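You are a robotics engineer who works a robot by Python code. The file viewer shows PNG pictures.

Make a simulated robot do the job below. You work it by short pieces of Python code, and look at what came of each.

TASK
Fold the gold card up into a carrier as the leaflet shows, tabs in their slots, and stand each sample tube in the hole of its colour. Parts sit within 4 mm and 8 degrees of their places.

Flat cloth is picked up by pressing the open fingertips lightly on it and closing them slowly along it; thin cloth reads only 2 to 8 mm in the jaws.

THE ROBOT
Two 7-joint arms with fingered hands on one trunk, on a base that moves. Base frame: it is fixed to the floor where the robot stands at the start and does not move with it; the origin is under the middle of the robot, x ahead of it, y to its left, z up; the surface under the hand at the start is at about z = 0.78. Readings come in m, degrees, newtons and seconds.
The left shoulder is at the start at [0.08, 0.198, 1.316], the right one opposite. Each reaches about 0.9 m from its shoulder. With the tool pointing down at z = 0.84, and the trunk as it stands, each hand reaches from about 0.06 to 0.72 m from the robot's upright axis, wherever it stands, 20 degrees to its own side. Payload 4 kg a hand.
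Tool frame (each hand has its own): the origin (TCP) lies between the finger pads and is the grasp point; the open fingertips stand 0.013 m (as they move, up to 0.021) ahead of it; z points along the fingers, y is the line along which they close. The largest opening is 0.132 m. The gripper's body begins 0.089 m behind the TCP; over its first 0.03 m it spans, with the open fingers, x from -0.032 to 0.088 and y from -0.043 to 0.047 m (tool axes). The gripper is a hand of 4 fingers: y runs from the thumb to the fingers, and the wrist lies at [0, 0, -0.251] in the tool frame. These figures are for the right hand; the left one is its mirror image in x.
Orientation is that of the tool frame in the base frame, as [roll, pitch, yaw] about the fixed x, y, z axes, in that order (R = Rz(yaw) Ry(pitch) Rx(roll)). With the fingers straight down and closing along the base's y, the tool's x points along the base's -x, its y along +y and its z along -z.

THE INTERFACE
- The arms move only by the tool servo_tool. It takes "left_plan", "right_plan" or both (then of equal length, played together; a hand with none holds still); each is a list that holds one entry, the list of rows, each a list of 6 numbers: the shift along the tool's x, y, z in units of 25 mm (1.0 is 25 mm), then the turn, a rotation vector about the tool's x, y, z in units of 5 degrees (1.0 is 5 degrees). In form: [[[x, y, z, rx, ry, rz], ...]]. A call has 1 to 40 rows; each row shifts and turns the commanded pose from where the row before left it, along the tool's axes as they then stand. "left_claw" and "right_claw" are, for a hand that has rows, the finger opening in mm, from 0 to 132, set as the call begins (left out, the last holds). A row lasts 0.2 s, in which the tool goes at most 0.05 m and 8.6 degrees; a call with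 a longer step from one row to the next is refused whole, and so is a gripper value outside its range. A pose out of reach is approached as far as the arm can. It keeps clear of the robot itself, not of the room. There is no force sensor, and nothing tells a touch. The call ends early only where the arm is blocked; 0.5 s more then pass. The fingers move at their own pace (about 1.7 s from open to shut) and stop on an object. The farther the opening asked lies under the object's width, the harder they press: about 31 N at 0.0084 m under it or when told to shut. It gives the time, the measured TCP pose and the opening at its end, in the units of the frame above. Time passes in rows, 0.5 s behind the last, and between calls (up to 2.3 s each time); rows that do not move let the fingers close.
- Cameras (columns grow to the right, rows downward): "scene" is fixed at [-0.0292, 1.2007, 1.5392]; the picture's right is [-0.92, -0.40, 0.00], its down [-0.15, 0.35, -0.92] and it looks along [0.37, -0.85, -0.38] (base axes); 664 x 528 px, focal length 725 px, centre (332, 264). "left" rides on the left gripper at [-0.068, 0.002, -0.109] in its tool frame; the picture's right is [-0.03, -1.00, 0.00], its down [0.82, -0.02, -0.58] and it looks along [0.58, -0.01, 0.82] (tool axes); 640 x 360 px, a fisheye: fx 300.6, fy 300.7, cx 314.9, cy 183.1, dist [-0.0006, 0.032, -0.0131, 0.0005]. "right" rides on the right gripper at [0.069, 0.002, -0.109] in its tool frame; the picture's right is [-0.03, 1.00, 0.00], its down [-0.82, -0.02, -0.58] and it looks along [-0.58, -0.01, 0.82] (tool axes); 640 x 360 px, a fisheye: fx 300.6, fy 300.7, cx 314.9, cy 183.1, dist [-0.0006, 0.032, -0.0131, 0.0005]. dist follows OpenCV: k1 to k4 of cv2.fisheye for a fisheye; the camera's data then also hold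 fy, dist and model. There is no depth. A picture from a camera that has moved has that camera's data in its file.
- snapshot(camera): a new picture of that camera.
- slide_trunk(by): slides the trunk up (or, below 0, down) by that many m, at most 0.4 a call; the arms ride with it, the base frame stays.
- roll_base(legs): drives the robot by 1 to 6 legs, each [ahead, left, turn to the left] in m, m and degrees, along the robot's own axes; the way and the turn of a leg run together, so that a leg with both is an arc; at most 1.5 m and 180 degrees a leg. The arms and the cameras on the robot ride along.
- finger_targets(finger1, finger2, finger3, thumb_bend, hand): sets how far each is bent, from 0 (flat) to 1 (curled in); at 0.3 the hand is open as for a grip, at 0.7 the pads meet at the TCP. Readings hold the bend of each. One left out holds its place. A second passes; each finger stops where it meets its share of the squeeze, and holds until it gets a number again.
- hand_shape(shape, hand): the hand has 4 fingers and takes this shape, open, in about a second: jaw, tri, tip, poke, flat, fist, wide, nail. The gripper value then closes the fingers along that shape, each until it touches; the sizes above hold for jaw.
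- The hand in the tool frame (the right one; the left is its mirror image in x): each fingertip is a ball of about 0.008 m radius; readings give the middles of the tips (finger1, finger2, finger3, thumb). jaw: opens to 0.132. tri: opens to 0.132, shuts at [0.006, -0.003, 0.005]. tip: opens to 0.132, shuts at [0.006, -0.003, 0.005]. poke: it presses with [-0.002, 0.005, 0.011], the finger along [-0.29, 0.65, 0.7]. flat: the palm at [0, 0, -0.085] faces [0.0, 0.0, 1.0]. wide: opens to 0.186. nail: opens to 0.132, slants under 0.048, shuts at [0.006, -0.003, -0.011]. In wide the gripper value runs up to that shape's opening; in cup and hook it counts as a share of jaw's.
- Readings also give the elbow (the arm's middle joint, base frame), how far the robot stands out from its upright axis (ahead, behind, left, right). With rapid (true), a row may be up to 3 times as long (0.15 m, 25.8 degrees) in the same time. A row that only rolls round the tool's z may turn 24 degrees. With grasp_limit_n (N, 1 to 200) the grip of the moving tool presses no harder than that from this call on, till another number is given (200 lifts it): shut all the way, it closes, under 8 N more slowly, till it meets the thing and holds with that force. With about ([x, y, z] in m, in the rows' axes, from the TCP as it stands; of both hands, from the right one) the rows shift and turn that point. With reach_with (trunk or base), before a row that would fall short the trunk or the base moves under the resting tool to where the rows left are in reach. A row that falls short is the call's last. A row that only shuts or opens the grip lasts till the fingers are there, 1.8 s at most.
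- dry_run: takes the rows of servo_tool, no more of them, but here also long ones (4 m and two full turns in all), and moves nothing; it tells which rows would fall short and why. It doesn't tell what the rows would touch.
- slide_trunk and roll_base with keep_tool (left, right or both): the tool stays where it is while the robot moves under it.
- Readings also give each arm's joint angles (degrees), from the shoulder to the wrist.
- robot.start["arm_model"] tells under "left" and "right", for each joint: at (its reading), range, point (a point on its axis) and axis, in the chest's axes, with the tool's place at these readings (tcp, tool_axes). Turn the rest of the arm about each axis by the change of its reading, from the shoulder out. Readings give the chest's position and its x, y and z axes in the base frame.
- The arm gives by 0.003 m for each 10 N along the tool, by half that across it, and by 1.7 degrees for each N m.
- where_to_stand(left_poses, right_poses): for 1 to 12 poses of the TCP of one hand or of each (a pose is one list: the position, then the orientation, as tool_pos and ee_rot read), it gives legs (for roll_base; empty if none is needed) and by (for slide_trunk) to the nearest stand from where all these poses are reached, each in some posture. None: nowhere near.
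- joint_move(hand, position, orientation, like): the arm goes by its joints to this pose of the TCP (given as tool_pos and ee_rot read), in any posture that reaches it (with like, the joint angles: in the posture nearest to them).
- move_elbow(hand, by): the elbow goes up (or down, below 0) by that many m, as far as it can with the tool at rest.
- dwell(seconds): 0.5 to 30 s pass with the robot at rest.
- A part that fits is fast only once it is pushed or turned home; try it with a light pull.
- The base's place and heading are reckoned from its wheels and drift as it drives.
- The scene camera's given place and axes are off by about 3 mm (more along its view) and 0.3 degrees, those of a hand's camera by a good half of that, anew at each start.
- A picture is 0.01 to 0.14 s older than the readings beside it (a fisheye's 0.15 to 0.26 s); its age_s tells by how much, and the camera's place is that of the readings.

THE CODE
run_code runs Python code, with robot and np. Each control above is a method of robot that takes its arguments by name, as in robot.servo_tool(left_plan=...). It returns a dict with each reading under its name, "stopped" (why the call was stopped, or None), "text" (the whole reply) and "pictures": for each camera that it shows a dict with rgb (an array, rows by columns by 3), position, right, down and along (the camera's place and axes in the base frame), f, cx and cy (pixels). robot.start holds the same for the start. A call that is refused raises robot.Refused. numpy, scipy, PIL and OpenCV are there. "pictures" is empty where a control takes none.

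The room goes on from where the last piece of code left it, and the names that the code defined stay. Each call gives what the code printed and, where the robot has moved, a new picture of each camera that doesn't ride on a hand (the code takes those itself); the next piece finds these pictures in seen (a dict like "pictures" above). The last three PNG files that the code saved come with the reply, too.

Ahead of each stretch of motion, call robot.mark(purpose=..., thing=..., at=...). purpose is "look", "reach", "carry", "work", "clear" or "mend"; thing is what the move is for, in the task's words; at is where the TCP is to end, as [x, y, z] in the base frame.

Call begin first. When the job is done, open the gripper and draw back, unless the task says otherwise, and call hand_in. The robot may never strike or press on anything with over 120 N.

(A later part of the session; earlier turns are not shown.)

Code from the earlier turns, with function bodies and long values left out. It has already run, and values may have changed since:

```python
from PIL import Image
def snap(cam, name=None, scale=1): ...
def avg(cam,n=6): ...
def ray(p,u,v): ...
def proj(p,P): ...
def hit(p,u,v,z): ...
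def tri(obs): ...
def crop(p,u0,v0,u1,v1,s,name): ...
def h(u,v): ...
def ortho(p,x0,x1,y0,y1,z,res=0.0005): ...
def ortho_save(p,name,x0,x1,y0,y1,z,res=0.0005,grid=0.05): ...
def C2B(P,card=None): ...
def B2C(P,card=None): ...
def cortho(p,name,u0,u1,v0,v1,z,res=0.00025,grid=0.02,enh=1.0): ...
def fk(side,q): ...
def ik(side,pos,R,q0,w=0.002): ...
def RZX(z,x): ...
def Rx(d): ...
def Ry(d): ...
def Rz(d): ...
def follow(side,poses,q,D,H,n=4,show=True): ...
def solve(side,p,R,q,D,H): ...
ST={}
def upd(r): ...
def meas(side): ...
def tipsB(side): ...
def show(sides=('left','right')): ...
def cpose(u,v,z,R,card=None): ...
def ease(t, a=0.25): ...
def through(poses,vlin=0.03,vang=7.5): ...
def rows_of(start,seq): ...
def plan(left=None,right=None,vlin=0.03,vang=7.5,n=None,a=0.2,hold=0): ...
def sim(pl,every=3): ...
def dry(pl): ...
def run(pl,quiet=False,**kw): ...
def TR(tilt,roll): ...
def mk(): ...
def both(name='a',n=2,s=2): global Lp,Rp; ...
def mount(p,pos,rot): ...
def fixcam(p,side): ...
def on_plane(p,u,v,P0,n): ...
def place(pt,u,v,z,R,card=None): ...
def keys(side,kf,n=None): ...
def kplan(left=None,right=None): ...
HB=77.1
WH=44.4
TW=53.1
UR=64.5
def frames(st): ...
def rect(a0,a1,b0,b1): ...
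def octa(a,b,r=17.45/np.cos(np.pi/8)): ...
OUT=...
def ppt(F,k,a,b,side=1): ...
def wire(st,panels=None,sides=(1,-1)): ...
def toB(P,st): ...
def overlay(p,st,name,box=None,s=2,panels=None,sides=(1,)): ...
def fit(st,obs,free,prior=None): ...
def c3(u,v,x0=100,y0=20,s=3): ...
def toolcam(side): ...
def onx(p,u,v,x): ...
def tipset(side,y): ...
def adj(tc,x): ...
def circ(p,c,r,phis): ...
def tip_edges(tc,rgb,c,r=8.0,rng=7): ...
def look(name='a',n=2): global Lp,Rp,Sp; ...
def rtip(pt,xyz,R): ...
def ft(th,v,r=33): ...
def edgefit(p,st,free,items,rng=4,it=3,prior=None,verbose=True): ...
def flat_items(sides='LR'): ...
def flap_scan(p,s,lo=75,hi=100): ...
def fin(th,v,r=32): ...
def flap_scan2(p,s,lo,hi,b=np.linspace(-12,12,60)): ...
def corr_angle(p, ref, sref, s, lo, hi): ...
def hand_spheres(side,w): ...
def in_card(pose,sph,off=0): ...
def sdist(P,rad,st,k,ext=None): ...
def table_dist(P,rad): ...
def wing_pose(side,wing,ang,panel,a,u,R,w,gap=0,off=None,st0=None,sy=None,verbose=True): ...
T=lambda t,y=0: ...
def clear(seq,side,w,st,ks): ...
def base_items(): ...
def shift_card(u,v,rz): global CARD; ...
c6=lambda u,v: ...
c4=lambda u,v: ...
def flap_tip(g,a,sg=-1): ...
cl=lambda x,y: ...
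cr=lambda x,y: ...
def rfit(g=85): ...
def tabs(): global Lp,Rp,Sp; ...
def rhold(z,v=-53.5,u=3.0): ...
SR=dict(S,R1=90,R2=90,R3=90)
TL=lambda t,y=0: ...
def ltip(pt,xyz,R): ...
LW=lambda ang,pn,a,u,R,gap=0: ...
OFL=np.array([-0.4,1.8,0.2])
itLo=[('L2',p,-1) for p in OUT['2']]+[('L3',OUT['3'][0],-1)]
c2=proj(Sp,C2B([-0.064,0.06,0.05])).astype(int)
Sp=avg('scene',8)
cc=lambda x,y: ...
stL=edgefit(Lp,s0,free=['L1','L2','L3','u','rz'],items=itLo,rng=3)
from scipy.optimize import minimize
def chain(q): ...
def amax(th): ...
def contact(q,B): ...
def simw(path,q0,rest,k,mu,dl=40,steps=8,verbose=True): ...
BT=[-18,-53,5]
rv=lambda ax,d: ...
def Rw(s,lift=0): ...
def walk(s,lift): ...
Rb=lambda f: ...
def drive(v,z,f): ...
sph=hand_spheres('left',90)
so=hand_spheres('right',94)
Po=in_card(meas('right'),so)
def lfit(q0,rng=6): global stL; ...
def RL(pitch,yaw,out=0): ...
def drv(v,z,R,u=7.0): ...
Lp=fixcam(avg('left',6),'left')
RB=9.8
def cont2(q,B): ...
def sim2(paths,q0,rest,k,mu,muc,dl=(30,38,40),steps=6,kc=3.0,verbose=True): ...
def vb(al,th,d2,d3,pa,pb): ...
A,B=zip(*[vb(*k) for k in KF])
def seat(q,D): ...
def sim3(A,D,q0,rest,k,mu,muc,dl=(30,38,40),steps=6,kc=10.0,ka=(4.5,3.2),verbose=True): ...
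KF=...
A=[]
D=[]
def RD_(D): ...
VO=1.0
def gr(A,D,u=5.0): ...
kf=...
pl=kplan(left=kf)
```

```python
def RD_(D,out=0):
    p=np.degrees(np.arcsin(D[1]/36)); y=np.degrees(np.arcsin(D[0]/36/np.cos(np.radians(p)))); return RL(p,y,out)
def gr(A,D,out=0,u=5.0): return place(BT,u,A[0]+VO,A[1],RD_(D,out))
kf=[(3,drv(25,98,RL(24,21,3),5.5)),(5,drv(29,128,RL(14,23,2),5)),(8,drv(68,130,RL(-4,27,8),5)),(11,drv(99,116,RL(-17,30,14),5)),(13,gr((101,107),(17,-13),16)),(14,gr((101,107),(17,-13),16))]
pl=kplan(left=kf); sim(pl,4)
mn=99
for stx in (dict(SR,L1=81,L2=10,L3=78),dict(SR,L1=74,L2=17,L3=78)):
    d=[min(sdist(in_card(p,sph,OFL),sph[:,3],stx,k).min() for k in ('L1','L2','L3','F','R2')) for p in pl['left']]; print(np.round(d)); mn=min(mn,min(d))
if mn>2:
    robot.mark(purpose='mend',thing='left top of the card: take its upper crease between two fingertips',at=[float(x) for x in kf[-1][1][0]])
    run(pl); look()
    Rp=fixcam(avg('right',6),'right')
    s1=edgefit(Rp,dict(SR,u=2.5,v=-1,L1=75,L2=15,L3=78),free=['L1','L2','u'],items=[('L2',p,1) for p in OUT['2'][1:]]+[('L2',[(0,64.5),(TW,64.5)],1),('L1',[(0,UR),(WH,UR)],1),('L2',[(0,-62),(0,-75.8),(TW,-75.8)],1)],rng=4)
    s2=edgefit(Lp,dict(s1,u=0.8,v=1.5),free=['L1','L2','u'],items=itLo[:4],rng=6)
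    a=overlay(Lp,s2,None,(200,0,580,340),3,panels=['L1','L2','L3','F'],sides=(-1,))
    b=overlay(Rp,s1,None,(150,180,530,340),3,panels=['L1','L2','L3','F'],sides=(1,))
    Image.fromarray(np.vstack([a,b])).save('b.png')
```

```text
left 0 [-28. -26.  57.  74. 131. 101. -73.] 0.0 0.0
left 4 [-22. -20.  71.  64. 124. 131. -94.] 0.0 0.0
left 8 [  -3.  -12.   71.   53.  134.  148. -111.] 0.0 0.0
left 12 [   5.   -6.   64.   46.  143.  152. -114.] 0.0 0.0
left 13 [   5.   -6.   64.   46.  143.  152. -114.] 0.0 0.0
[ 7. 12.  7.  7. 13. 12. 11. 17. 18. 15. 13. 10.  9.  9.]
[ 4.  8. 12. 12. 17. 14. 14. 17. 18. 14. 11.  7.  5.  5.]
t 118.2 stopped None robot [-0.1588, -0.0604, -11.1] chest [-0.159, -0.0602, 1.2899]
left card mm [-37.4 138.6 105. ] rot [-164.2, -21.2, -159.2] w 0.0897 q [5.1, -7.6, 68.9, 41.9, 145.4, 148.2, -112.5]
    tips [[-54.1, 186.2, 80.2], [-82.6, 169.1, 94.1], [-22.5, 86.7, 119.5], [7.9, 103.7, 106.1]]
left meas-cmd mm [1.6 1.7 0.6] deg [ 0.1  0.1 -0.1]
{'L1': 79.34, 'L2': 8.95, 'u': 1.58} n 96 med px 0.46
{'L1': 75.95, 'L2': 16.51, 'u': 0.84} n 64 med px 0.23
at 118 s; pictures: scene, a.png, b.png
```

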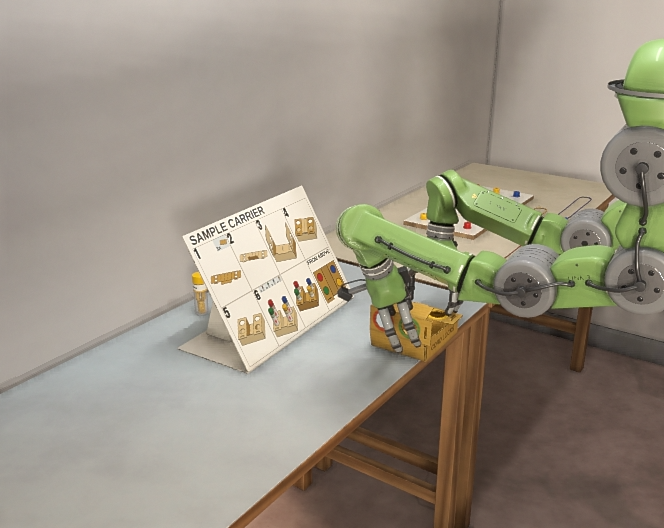

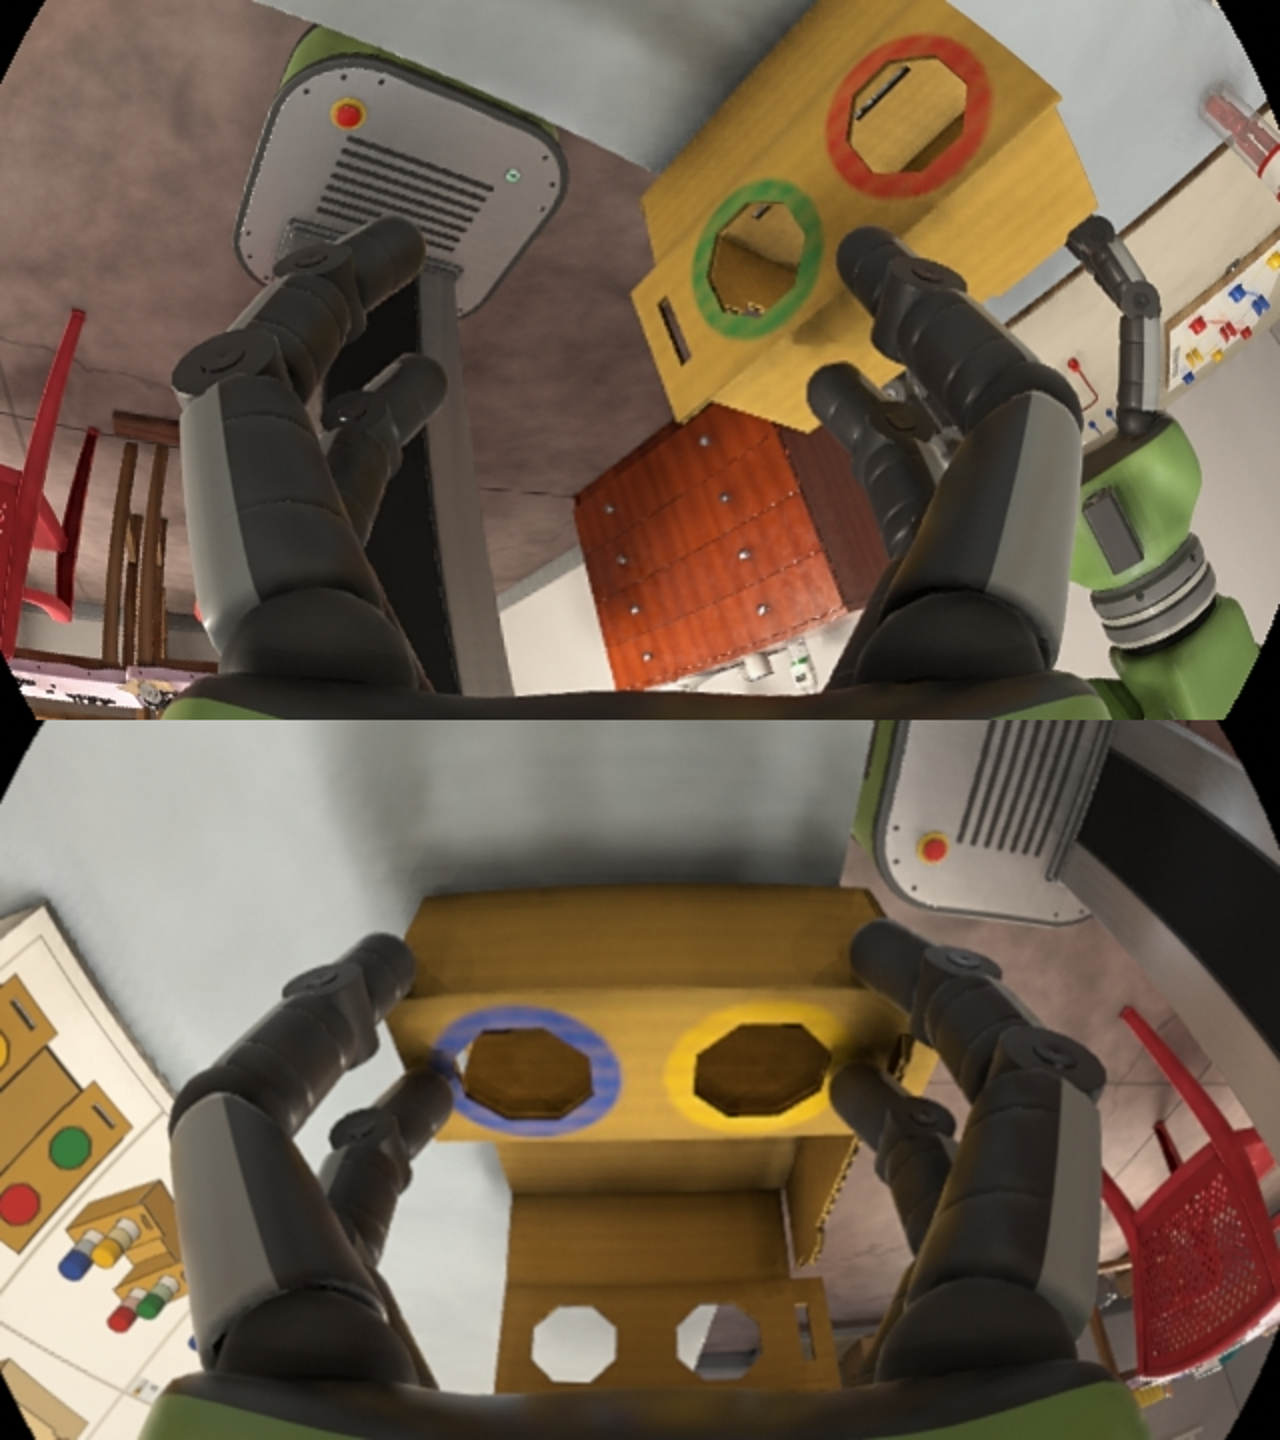

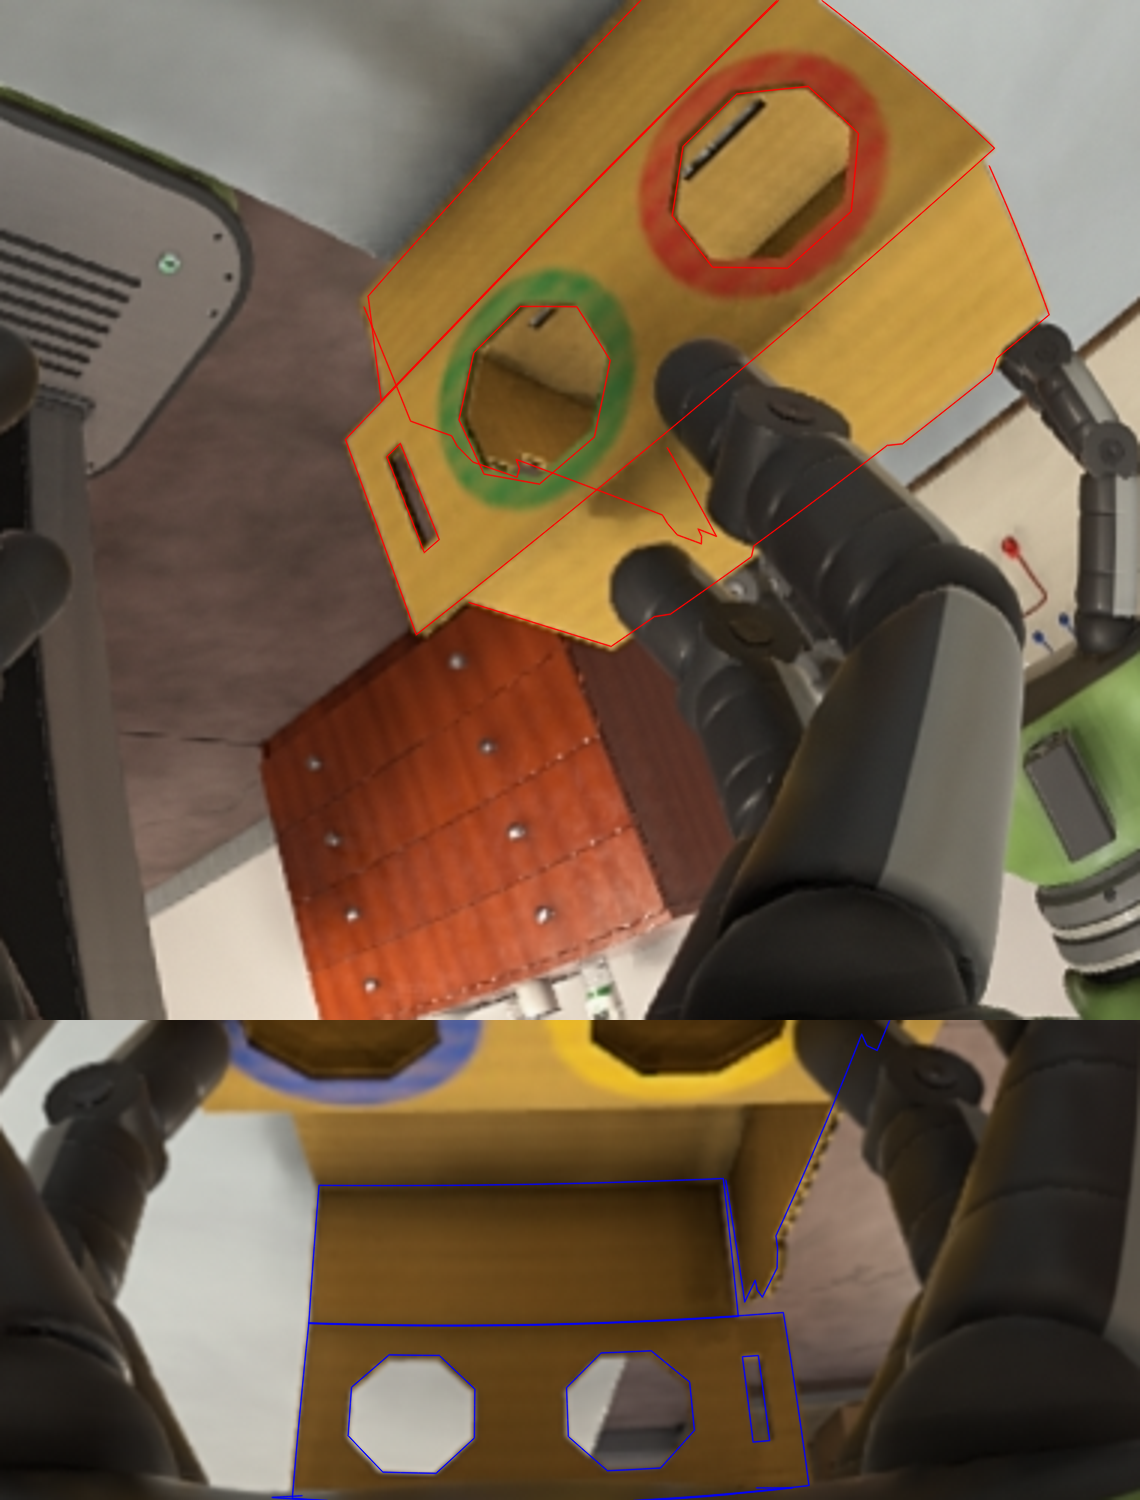

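```python
VO=0.3
KF=[(76,92.5,(17,-13),(0.5,1.0),16,2),(81,106,(17,-12.5),(0,-2),14,5),(85,122,(17,-10),(1,-4.5),12,8),(85,137,(17,-6.5),(1.5,-6),10,11),(86,150,(17,-3),(1.5,-5),8,14),(87,159,(17,0),(1.5,-4),6,17)]
A=[];D=[];kf=[]
for al,th,d,pre,o,row in KF:
    a,d2,psi,d3=seat((al,th-al,79),d); A.append(a+np.array(pre)); D.append(d); kf.append((row,gr(A[-1],d,o)))
for k,mu,muc in (((3,14,4),0.3,0.6),((3,8,4),0.3,0.6),((3,18,3.5),0.3,0.6)):
    print(k,mu,muc); sim3(A,D,(76,16.5,78),(76,16.5,78),k,mu,muc,dl=(28,36,40))
pl=kplan(left=kf+[(18,kf[-1][1])]); sim(pl,4)
print([int((np.linalg.norm(in_card(p,sph)[:,None]-Po[None],axis=2)-sph[:,3][:,None]-so[:,3][None]).min()) for p in pl['left']])
```

```text
(3, 14, 4) 0.3 0.6
A [81.0, 91.0] q [83.0, 21.0, 84.0] th 104 cam 0N give [-0.1, 1.9] | at -7 N 2.1 T -0.6 | at 5 N 5.1 T -1.5
A [66.0, 85.0] q [88.0, 30.0, 86.0] th 118 cam 0N give [-0.7, 4.5] | at -8 N 7.6 T 1.4 | at 2 N 15.3 T -4.6
A [56.0, 78.0] q [89.0, 44.0, 81.0] th 133 cam 0N give [-1.6, 6.4] | at -9 N 9.5 T 2.8 | at 0 N 22.5 T -4.4
A [47.0, 72.0] q [91.0, 56.0, 78.0] th 146 cam 0N give [-2.4, 6.1] | at -9 N 5.2 T 1.6 | at 0 N 21.7 T -1.5
A [41.0, 68.0] q [91.0, 66.0, 78.0] th 158 cam 0N give [-2.4, 4.6] | gap 0.4 at -9 | at 0 N 18.0 T 1.2  rest [76. 30. 78.]
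(3, 8, 4) 0.3 0.6
A [81.0, 91.0] q [82.0, 24.0, 83.0] th 106 cam 0N give [-0.1, 1.5] | at -7 N 1.7 T -0.5 | at 5 N 4.1 T -1.2
A [66.0, 85.0] q [85.0, 37.0, 81.0] th 122 cam 0N give [-0.5, 3.3] | at -9 N 5.4 T 1.6 | at 1 N 11.4 T -3.4
A [56.0, 78.0] q [84.0, 54.0, 78.0] th 138 cam 0N give [-1.0, 4.0] | at -9 N 6.0 T 1.8 | at 0 N 13.2 T -4.0
A [47.0, 72.0] q [86.0, 66.0, 78.0] th 152 cam 0N give [-1.2, 2.8] | at -9 N 0.7 T 0.2 | at 0 N 10.2 T -0.4
A [41.0, 68.0] q [89.0, 73.0, 78.0] th 162 cam 0N give [-1.2, 2.3] | gap 1.2 at -9 | at 0 N 9.2 T -0.8  rest [76. 37. 78.]
(3, 18, 3.5) 0.3 0.6
A [81.0, 91.0] q [83.0, 20.0, 85.0] th 104 cam 0N give [-0.1, 1.9] | at -7 N 2.3 T -0.7 | at 5 N 5.3 T -1.6
A [66.0, 85.0] q [89.0, 27.0, 88.0] th 117 cam 0N give [-0.7, 5.0] | at -8 N 8.2 T 0.9 | at 2 N 16.4 T -4.5
A [56.0, 78.0] q [92.0, 39.0, 84.0] th 130 cam 0N give [-1.9, 7.4] | at -9 N 9.6 T 2.9 | at 1 N 26.3 T -3.6
A [47.0, 72.0] q [94.0, 49.0, 78.0] th 143 cam 0N give [-3.0, 7.8] | at -9 N 5.5 T 1.7 | at 0 N 28.4 T 0.4
A [41.0, 68.0] q [94.0, 60.0, 78.0] th 154 cam 0N give [-3.3, 6.5] | gap 0.2 at -9 | at 0 N 25.4 T 2.6  rest [76. 24. 78.]
left 0 [   5.   -7.   68.   42.  147.  147. -111.] 0.0 0.0
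left 4 [   1.   -6.   66.   43.  147.  144. -107.] 0.0 0.0
left 8 [  -4.   -9.   66.   47.  146.  138. -102.] 0.0 0.0
left 12 [ -9. -12.  66.  51. 143. 132. -96.] 0.0 0.0
left 16 [-14. -15.  66.  55. 140. 127. -90.] 0.0 0.0
left 17 [-14. -15.  66.  55. 140. 127. -90.] 0.0 0.0
[127, 123, 118, 112, 107, 101, 96, 91, 87, 83, 79, 76, 72, 69, 66, 63, 62, 62]
at 118 s; pictures: none, as the robot has not moved
```

```python
robot.mark(purpose='work',thing='left top of the card: fold it over',at=[float(x) for x in kf[-1][1][0]])
run(pl); show(('right',))
look()
def lfit2(q0,rng=6):
    global stL
    stL=edgefit(Lp,dict(SR,u=0.8,v=1.5,L1=q0[0],L2=q0[1],L3=q0[2]),free=['L1','L2','u'],items=itLo[:4],rng=rng)
    stL=edgefit(Lp,stL,free=['L1','L2','u','rz'],items=itLo[:4],rng=3)
    sR=edgefit(Rp,dict(stL,u=1.5,v=-0.5,rz=0),free=['L3'],items=itLo[4:],rng=rng)
    a=overlay(Lp,stL,None,(230,0,560,330),3,panels=['L2','L3','F'],sides=(-1,))
    b=overlay(Rp,sR,None,(180,120,510,340),3,panels=['L2','L3'],sides=(-1,))
    Image.fromarray(np.vstack([a,b])).save('b.png')
    crop(Sp,c2[0]-35,c2[1]-35,c2[0]+35,c2[1]+35,12,'s')
lfit2((90,69,78))
```

```text
t 122.3 stopped None robot [-0.1587, -0.0604, -11.1] chest [-0.1591, -0.0606, 1.2898]
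left card mm [-33.8  79.9  67.5] rot [-173.8, 0.0, -161.3] w 0.0889 q [-13.8, -14.1, 62.7, 58.0, 138.8, 128.1, -90.9]
    tips [[-42.6, 134.4, 56.4], [-74.1, 116.9, 57.3], [-26.6, 28.9, 65.9], [7.2, 40.4, 68.5]]
left meas-cmd mm [2.2 0.  0.5] deg [-0.2 -0.1  0.1]
t 122.3 stopped None robot [-0.1587, -0.0604, -11.1] chest [-0.1591, -0.0606, 1.2898]
right card mm [  5.  -71.6  58.1] rot [179.9, 12.6, -99.4] w 0.093 q [-8.4, 6.0, 39.0, 61.6, 144.3, 132.5, -38.4]
    tips [[-48.8, -88.3, 47.9], [-50.6, -52.9, 57.4], [59.9, -52.8, 57.2], [61.1, -88.9, 49.3]]
{'L1': 89.25, 'L2': 72.82, 'u': 2.42} n 56 med px 0.49
{'L1': 89.07, 'L2': 72.98, 'u': 2.12, 'rz': -0.33} n 59 med px 0.40
{'L3': 86.27} n 29 med px 0.57
at 123 s; pictures: scene, a.png, b.png, s.png
```

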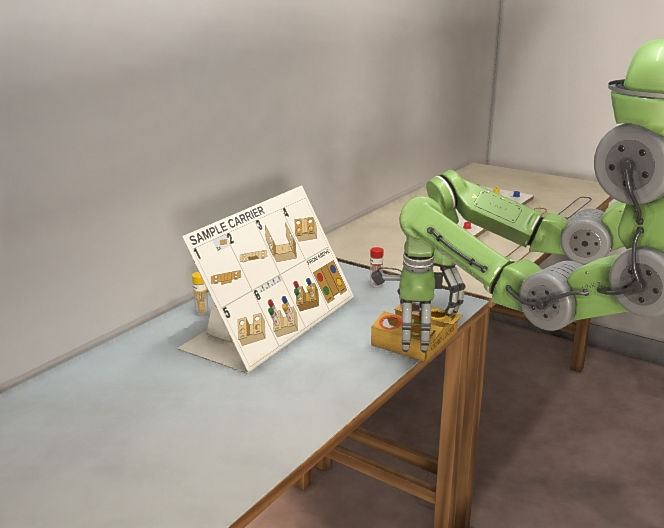

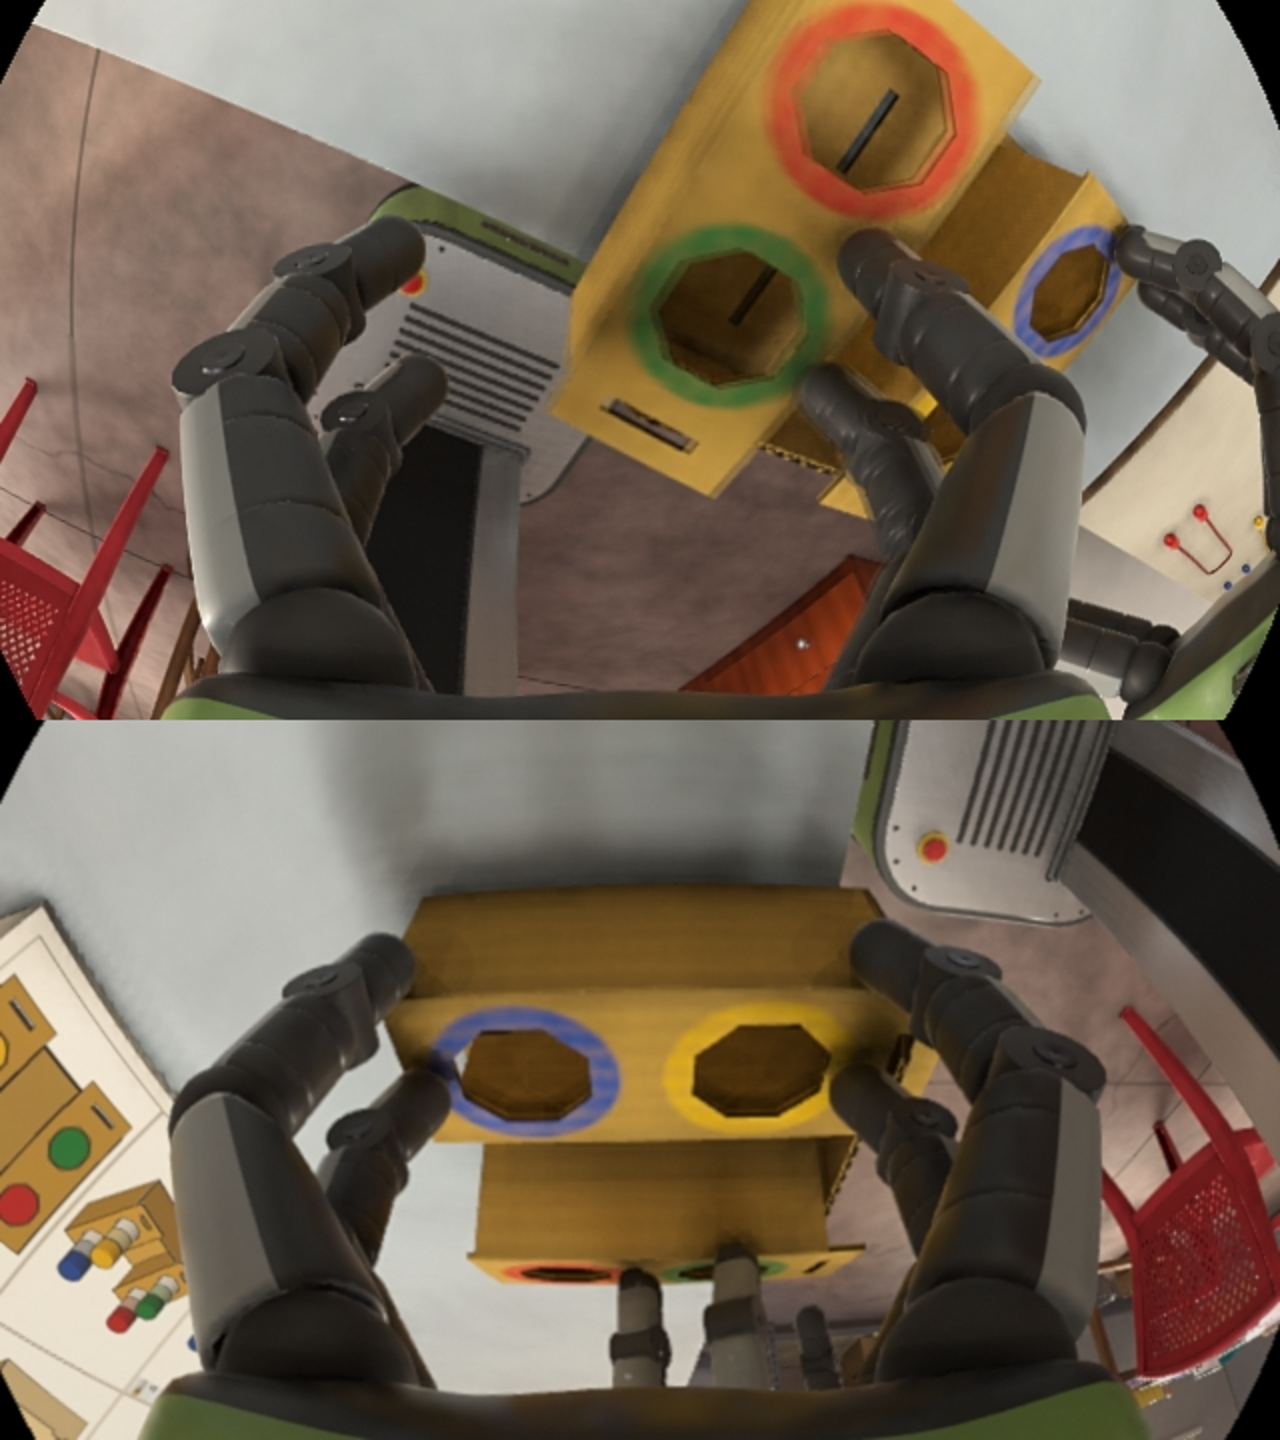

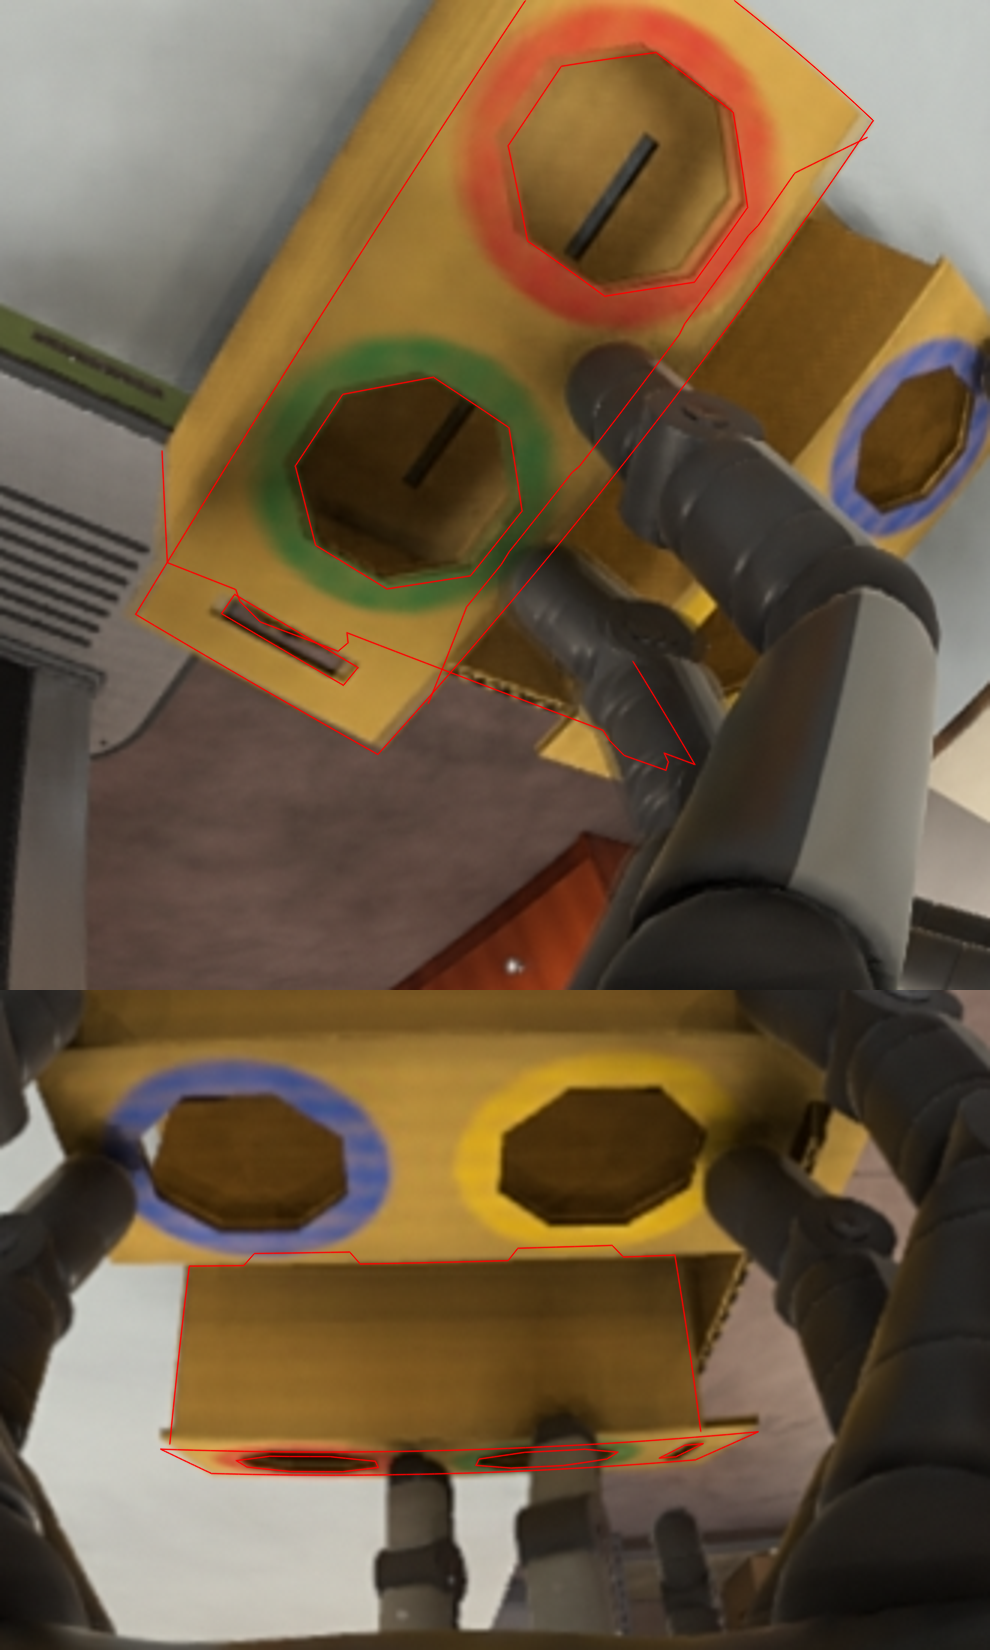

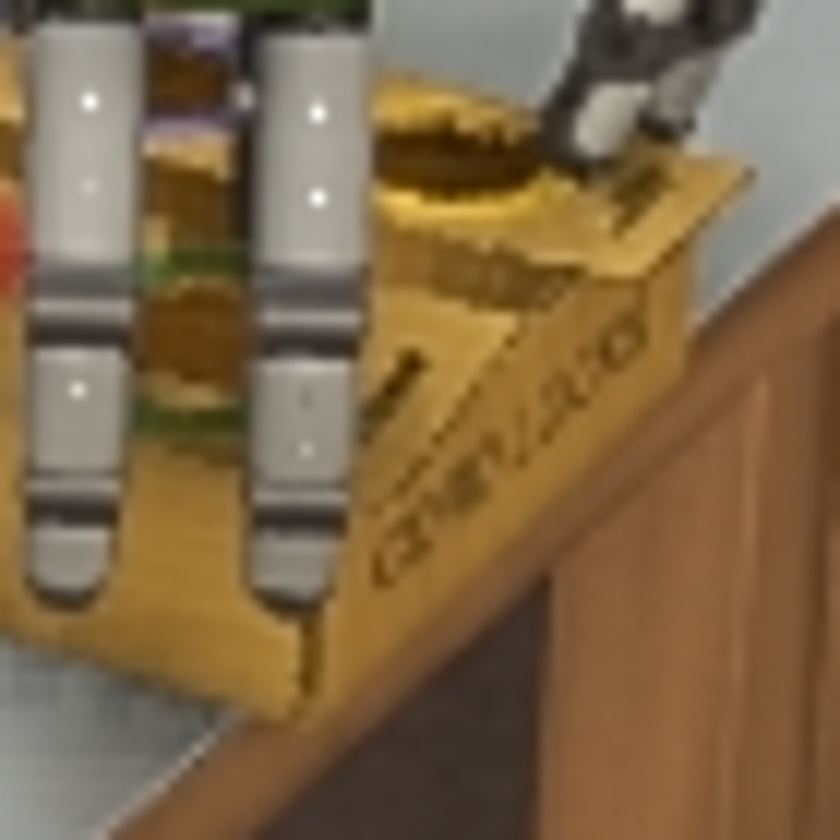

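```python
r=robot.snapshot(camera='left'); print([k for k in r.keys()])
if 'left_tool_pos' in r: upd(r)
show(('left',)); print(ST['left_bend'],ST['left_fingertips'])
look(n=4); lfit2((87,73,80))
F_=frames(stL); print({k:np.round(F_[k][0],1) for k in ('L2','L3')})
```

```text
['stopped', 'text', 'taken', 'pictures']
t 122.3 stopped None robot [-0.1587, -0.0604, -11.1] chest [-0.1591, -0.0606, 1.2898]
left card mm [-33.8  79.9  67.5] rot [-173.8, 0.0, -161.3] w 0.0889 q [-13.8, -14.1, 62.7, 58.0, 138.8, 128.1, -90.9]
    tips [[-42.6, 134.4, 56.4], [-74.1, 116.9, 57.3], [-26.6, 28.9, 65.9], [7.2, 40.4, 68.5]]
[0.43, 0.43, 0.46, 0.43] [[-0.018, 0.053, 0.0054], [0.018, 0.0525, 0.0046], [0.0179, -0.0479, 0.0068], [-0.0173, -0.054, 0.0049]]
{'L1': 89.15, 'L2': 73.58, 'u': 2.72} n 98 med px 0.44
{'L1': 89.24, 'L2': 73.44, 'u': 2.64, 'rz': -0.13} n 97 med px 0.33
{'L3': 86.19} n 26 med px 0.47
{'L2': array([ 0. , 77.7, 45.9]), 'L3': array([ 0. , 27. , 61.7])}
at 123 s; pictures: a.png, b.png, s.png
```

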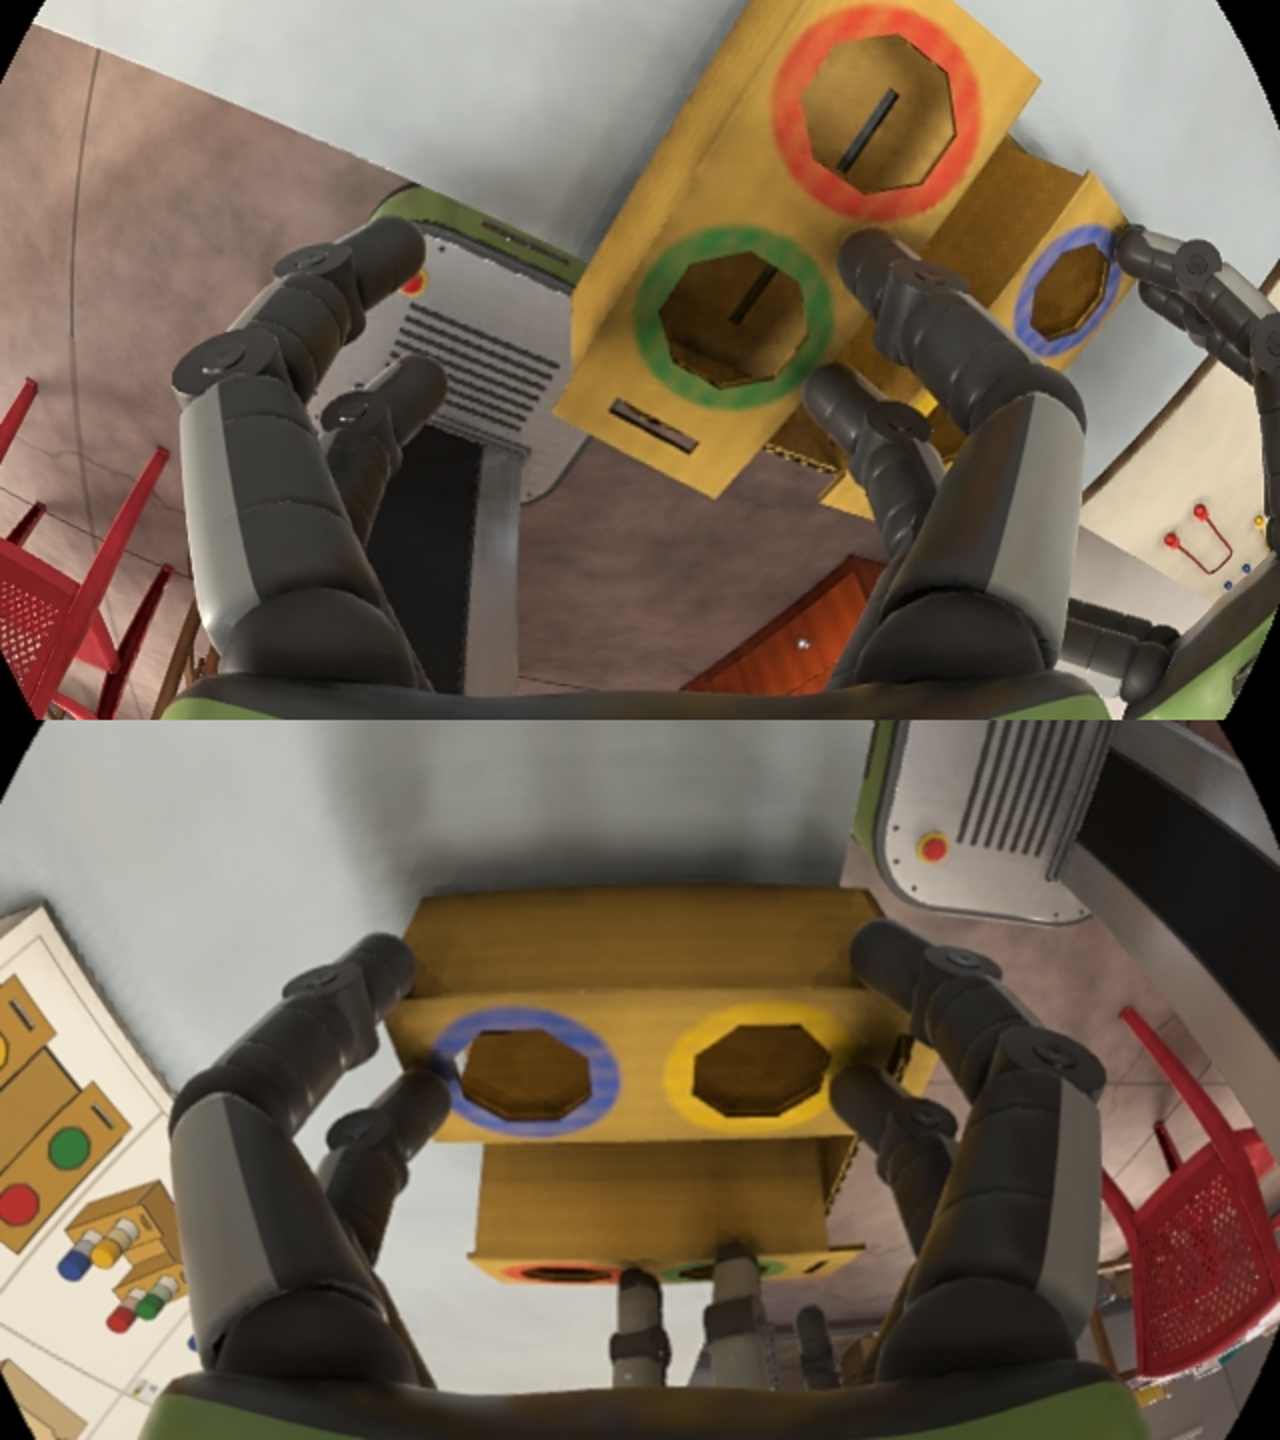

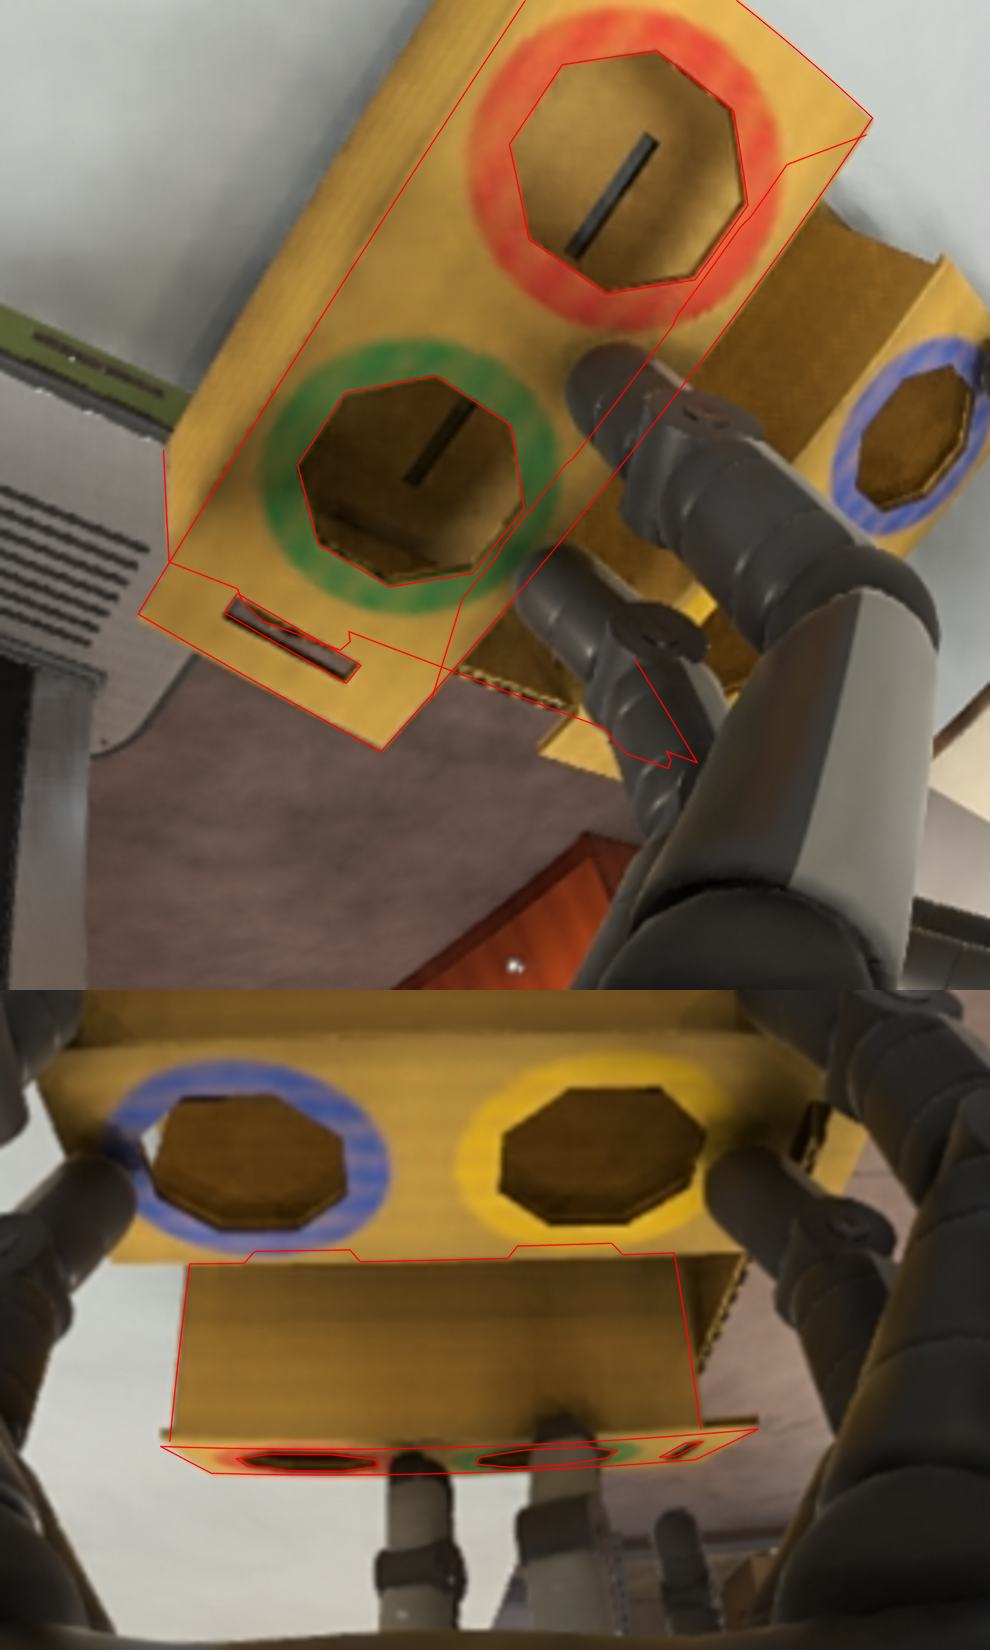

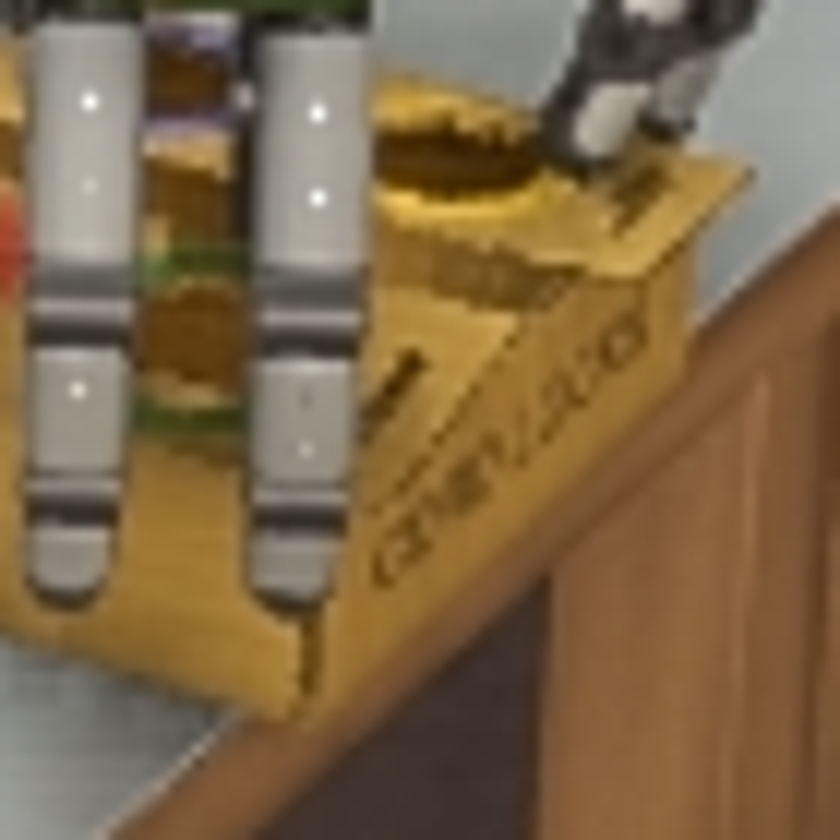

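```python
VO=1.3
kf=[(3,gr((34.5,64),(18.5,6),6)),(6,gr((32,60.5),(20,15),9)),(11,gr((30.5,59.3),(19,26),12)),(12,gr((30.5,59.3),(19,26),12))]
pl=kplan(left=kf); sim(pl,3); dry(pl)
print([int((np.linalg.norm(in_card(p,sph)[:,None]-Po[None],axis=2)-sph[:,3][:,None]-so[:,3][None]).min()) for p in pl['left']])
stx=dict(SR,L1=90,L2=85,L3=78)
for k in ('F','R2','L1','L3'): print(k,' '.join('%.0f'%sdist(in_card(p,sph,OFL),sph[:,3],stx,k,(0,50,-HB,HB) if k=='F' else None).min() for p in pl['left']))
print('L2 others',' '.join('%.0f'%np.delete(sdist(in_card(p,sph,OFL),sph[:,3],stx,'L2'),np.r_[18:22,54:58]).min() for p in pl['left']))
print('table',' '.join('%.0f'%table_dist(in_card(p,sph,OFL),sph[:,3]).min() for p in pl['left']))
print('wrist',B2C(pl['left'][-1][0]-0.251*pl['left'][-1][1][:,2])*1000,'r elbow',B2C(np.array(ST['right_elbow']))*1000,'r wrist',B2C(meas('right')[0]-0.251*meas('right')[1][:,2])*1000)
```

```text
left 0 [-15. -15.  63.  59. 138. 127. -89.] 0.0 0.0
left 3 [-23. -22.  61.  67. 134. 114. -72.] 0.0 0.0
left 6 [-33. -27.  58.  71. 123. 102. -51.] 0.0 0.0
left 9 [-43. -24.  54.  63. 104. 101. -32.] 0.0 0.0
left 11 [-44. -23.  54.  62. 102. 101. -30.] 0.0 0.0
12 rows; every row is in reach
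left fingertips at the last pose, as now bent (base frame): [[0.317, -0.046, 0.824], [0.298, -0.062, 0.798], [0.352, -0.151, 0.813], [0.372, -0.136, 0.84]]
[61, 57, 54, 50, 46, 41, 36, 30, 26, 22, 21, 21]
F 30 26 23 21 19 17 15 13 12 11 10 10
R2 40 36 32 29 27 24 21 18 14 11 10 10
L1 30 27 23 21 19 17 16 15 13 12 12 12
L3 6 3 1 0 0 0 -0 -1 -2 -3 -3 -3
L2 others 21 18 15 12 9 9 9 9 10 9 9 9
table 46 45 43 41 38 35 32 29 26 24 24 24
wrist [-194.9632  -41.7173  211.8743] r elbow [-294.4854 -162.5362  251.8   ] r wrist [   5.6748 -126.3625  303.0547]
at 123 s; pictures: scene
```

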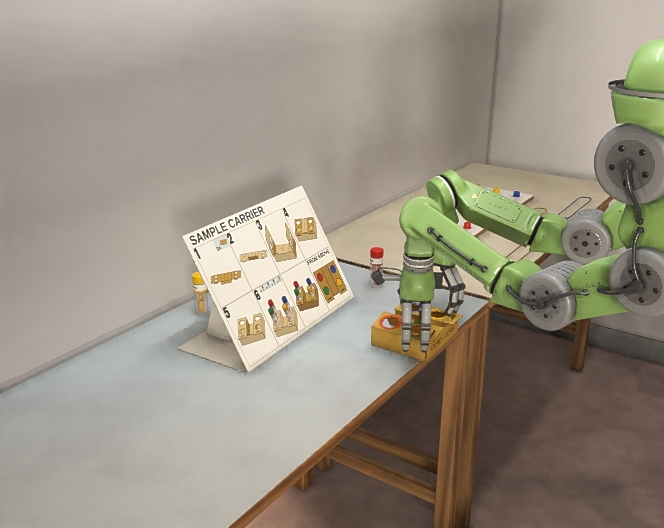

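```python
for tw,D_ in ((20,(18.5,24)),(24,(18.5,24))):
    kf=[(3,gr((34.5,64),(18.5,6),8)),(6,gr((32.3,60.5),(20,14.5),tw-6)),(11,gr((31,59.3),D_,tw)),(12,gr((31,59.3),D_,tw))]
    pl=kplan(left=kf); p=pl['left'][-1]; P=in_card(p,sph,OFL); wr=B2C(p[0]-0.251*p[1][:,2])*1000
    e_,w_=B2C(np.array(ST['right_elbow']))*1000,B2C(meas('right')[0]-0.251*meas('right')[1][:,2])*1000
    print(tw,np.round(wr),'to right forearm',min(np.linalg.norm(wr-(e_+(w_-e_)*t)) for t in np.linspace(0,1,30)),'table',table_dist(P,sph[:,3]).min().round(),{k:sdist(P,sph[:,3],stx,k,(0,50,-HB,HB) if k=='F' else None).min().round() for k in ('F','R2','L1','L3')},np.delete(sdist(P,sph[:,3],stx,'L2'),np.r_[54:58]).min().round(1))
    sim({'left':pl['left'][-1:]})
```

```text
20 [-207.   20.  213.] to right forearm 180.15387098433322 table 11.0 {'F': np.float64(13.0), 'R2': np.float64(19.0), 'L1': np.float64(14.0), 'L3': np.float64(-3.0)} 6.6
left 0 [-38. -33.  53.  75. 118.  82. -33.] 0.0 0.0
24 [-212.   36.  206.] to right forearm 197.62296541862017 table 4.0 {'F': np.float64(11.0), 'R2': np.float64(20.0), 'L1': np.float64(14.0), 'L3': np.float64(-3.0)} 6.0
left 0 [-36. -35.  51.  77. 122.  75. -31.] 0.0 0.0
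at 123 s; pictures: none, as the robot has not moved
```

```python
D_=(18.5,24); tw=18
kf=[(3,gr((34.5,64),(18.5,6),8)),(6,gr((32.3,60.5),(20,14.5),13)),(11,gr((31,59.3),D_,tw)),(13,gr((31,59.3),D_,tw))]
pl=kplan(left=kf)
robot.mark(purpose='work',thing='left top onto the front tab, and left inner flap down',at=[float(x) for x in kf[-1][1][0]])
run(pl); show(('right',))
look(n=3); lfit2((90,85,84))
```

```text
t 125.9 stopped None robot [-0.1587, -0.0604, -11.1] chest [-0.1594, -0.0606, 1.2898]
left card mm [-34.4  66.   37.6] rot [-161.8, 41.7, -146.0] w 0.0902 q [-38.2, -27.6, 44.9, 80.3, 116.4, 87.2, -35.9]
    tips [[-47.7, 120.5, 33.4], [-67.5, 101.4, 10.1], [-14.3, 13.9, 34.3], [5.2, 32.4, 58.0]]
left meas-cmd mm [ 0.6  0.  -1. ] deg [-0.2 -0.  -0.1]
t 125.9 stopped None robot [-0.1587, -0.0604, -11.1] chest [-0.1594, -0.0606, 1.2898]
right card mm [  5.5 -71.7  58.2] rot [-179.9, 12.6, -99.6] w 0.0942 q [-8.4, 6.0, 38.9, 61.8, 144.5, 132.2, -38.1]
    tips [[-48.4, -88.2, 47.8], [-50.1, -52.8, 57.3], [60.8, -53.2, 57.9], [61.5, -89.3, 49.6]]
{'L1': 87.56, 'L2': 88.54, 'u': 1.24} n 112 med px 0.26
{'L1': 87.56, 'L2': 88.58, 'u': 1.28, 'rz': 0.09} n 109 med px 0.25
{'L3': 82.39} n 19 med px 0.52
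at 126 s; pictures: scene, a.png, b.png, s.png
```

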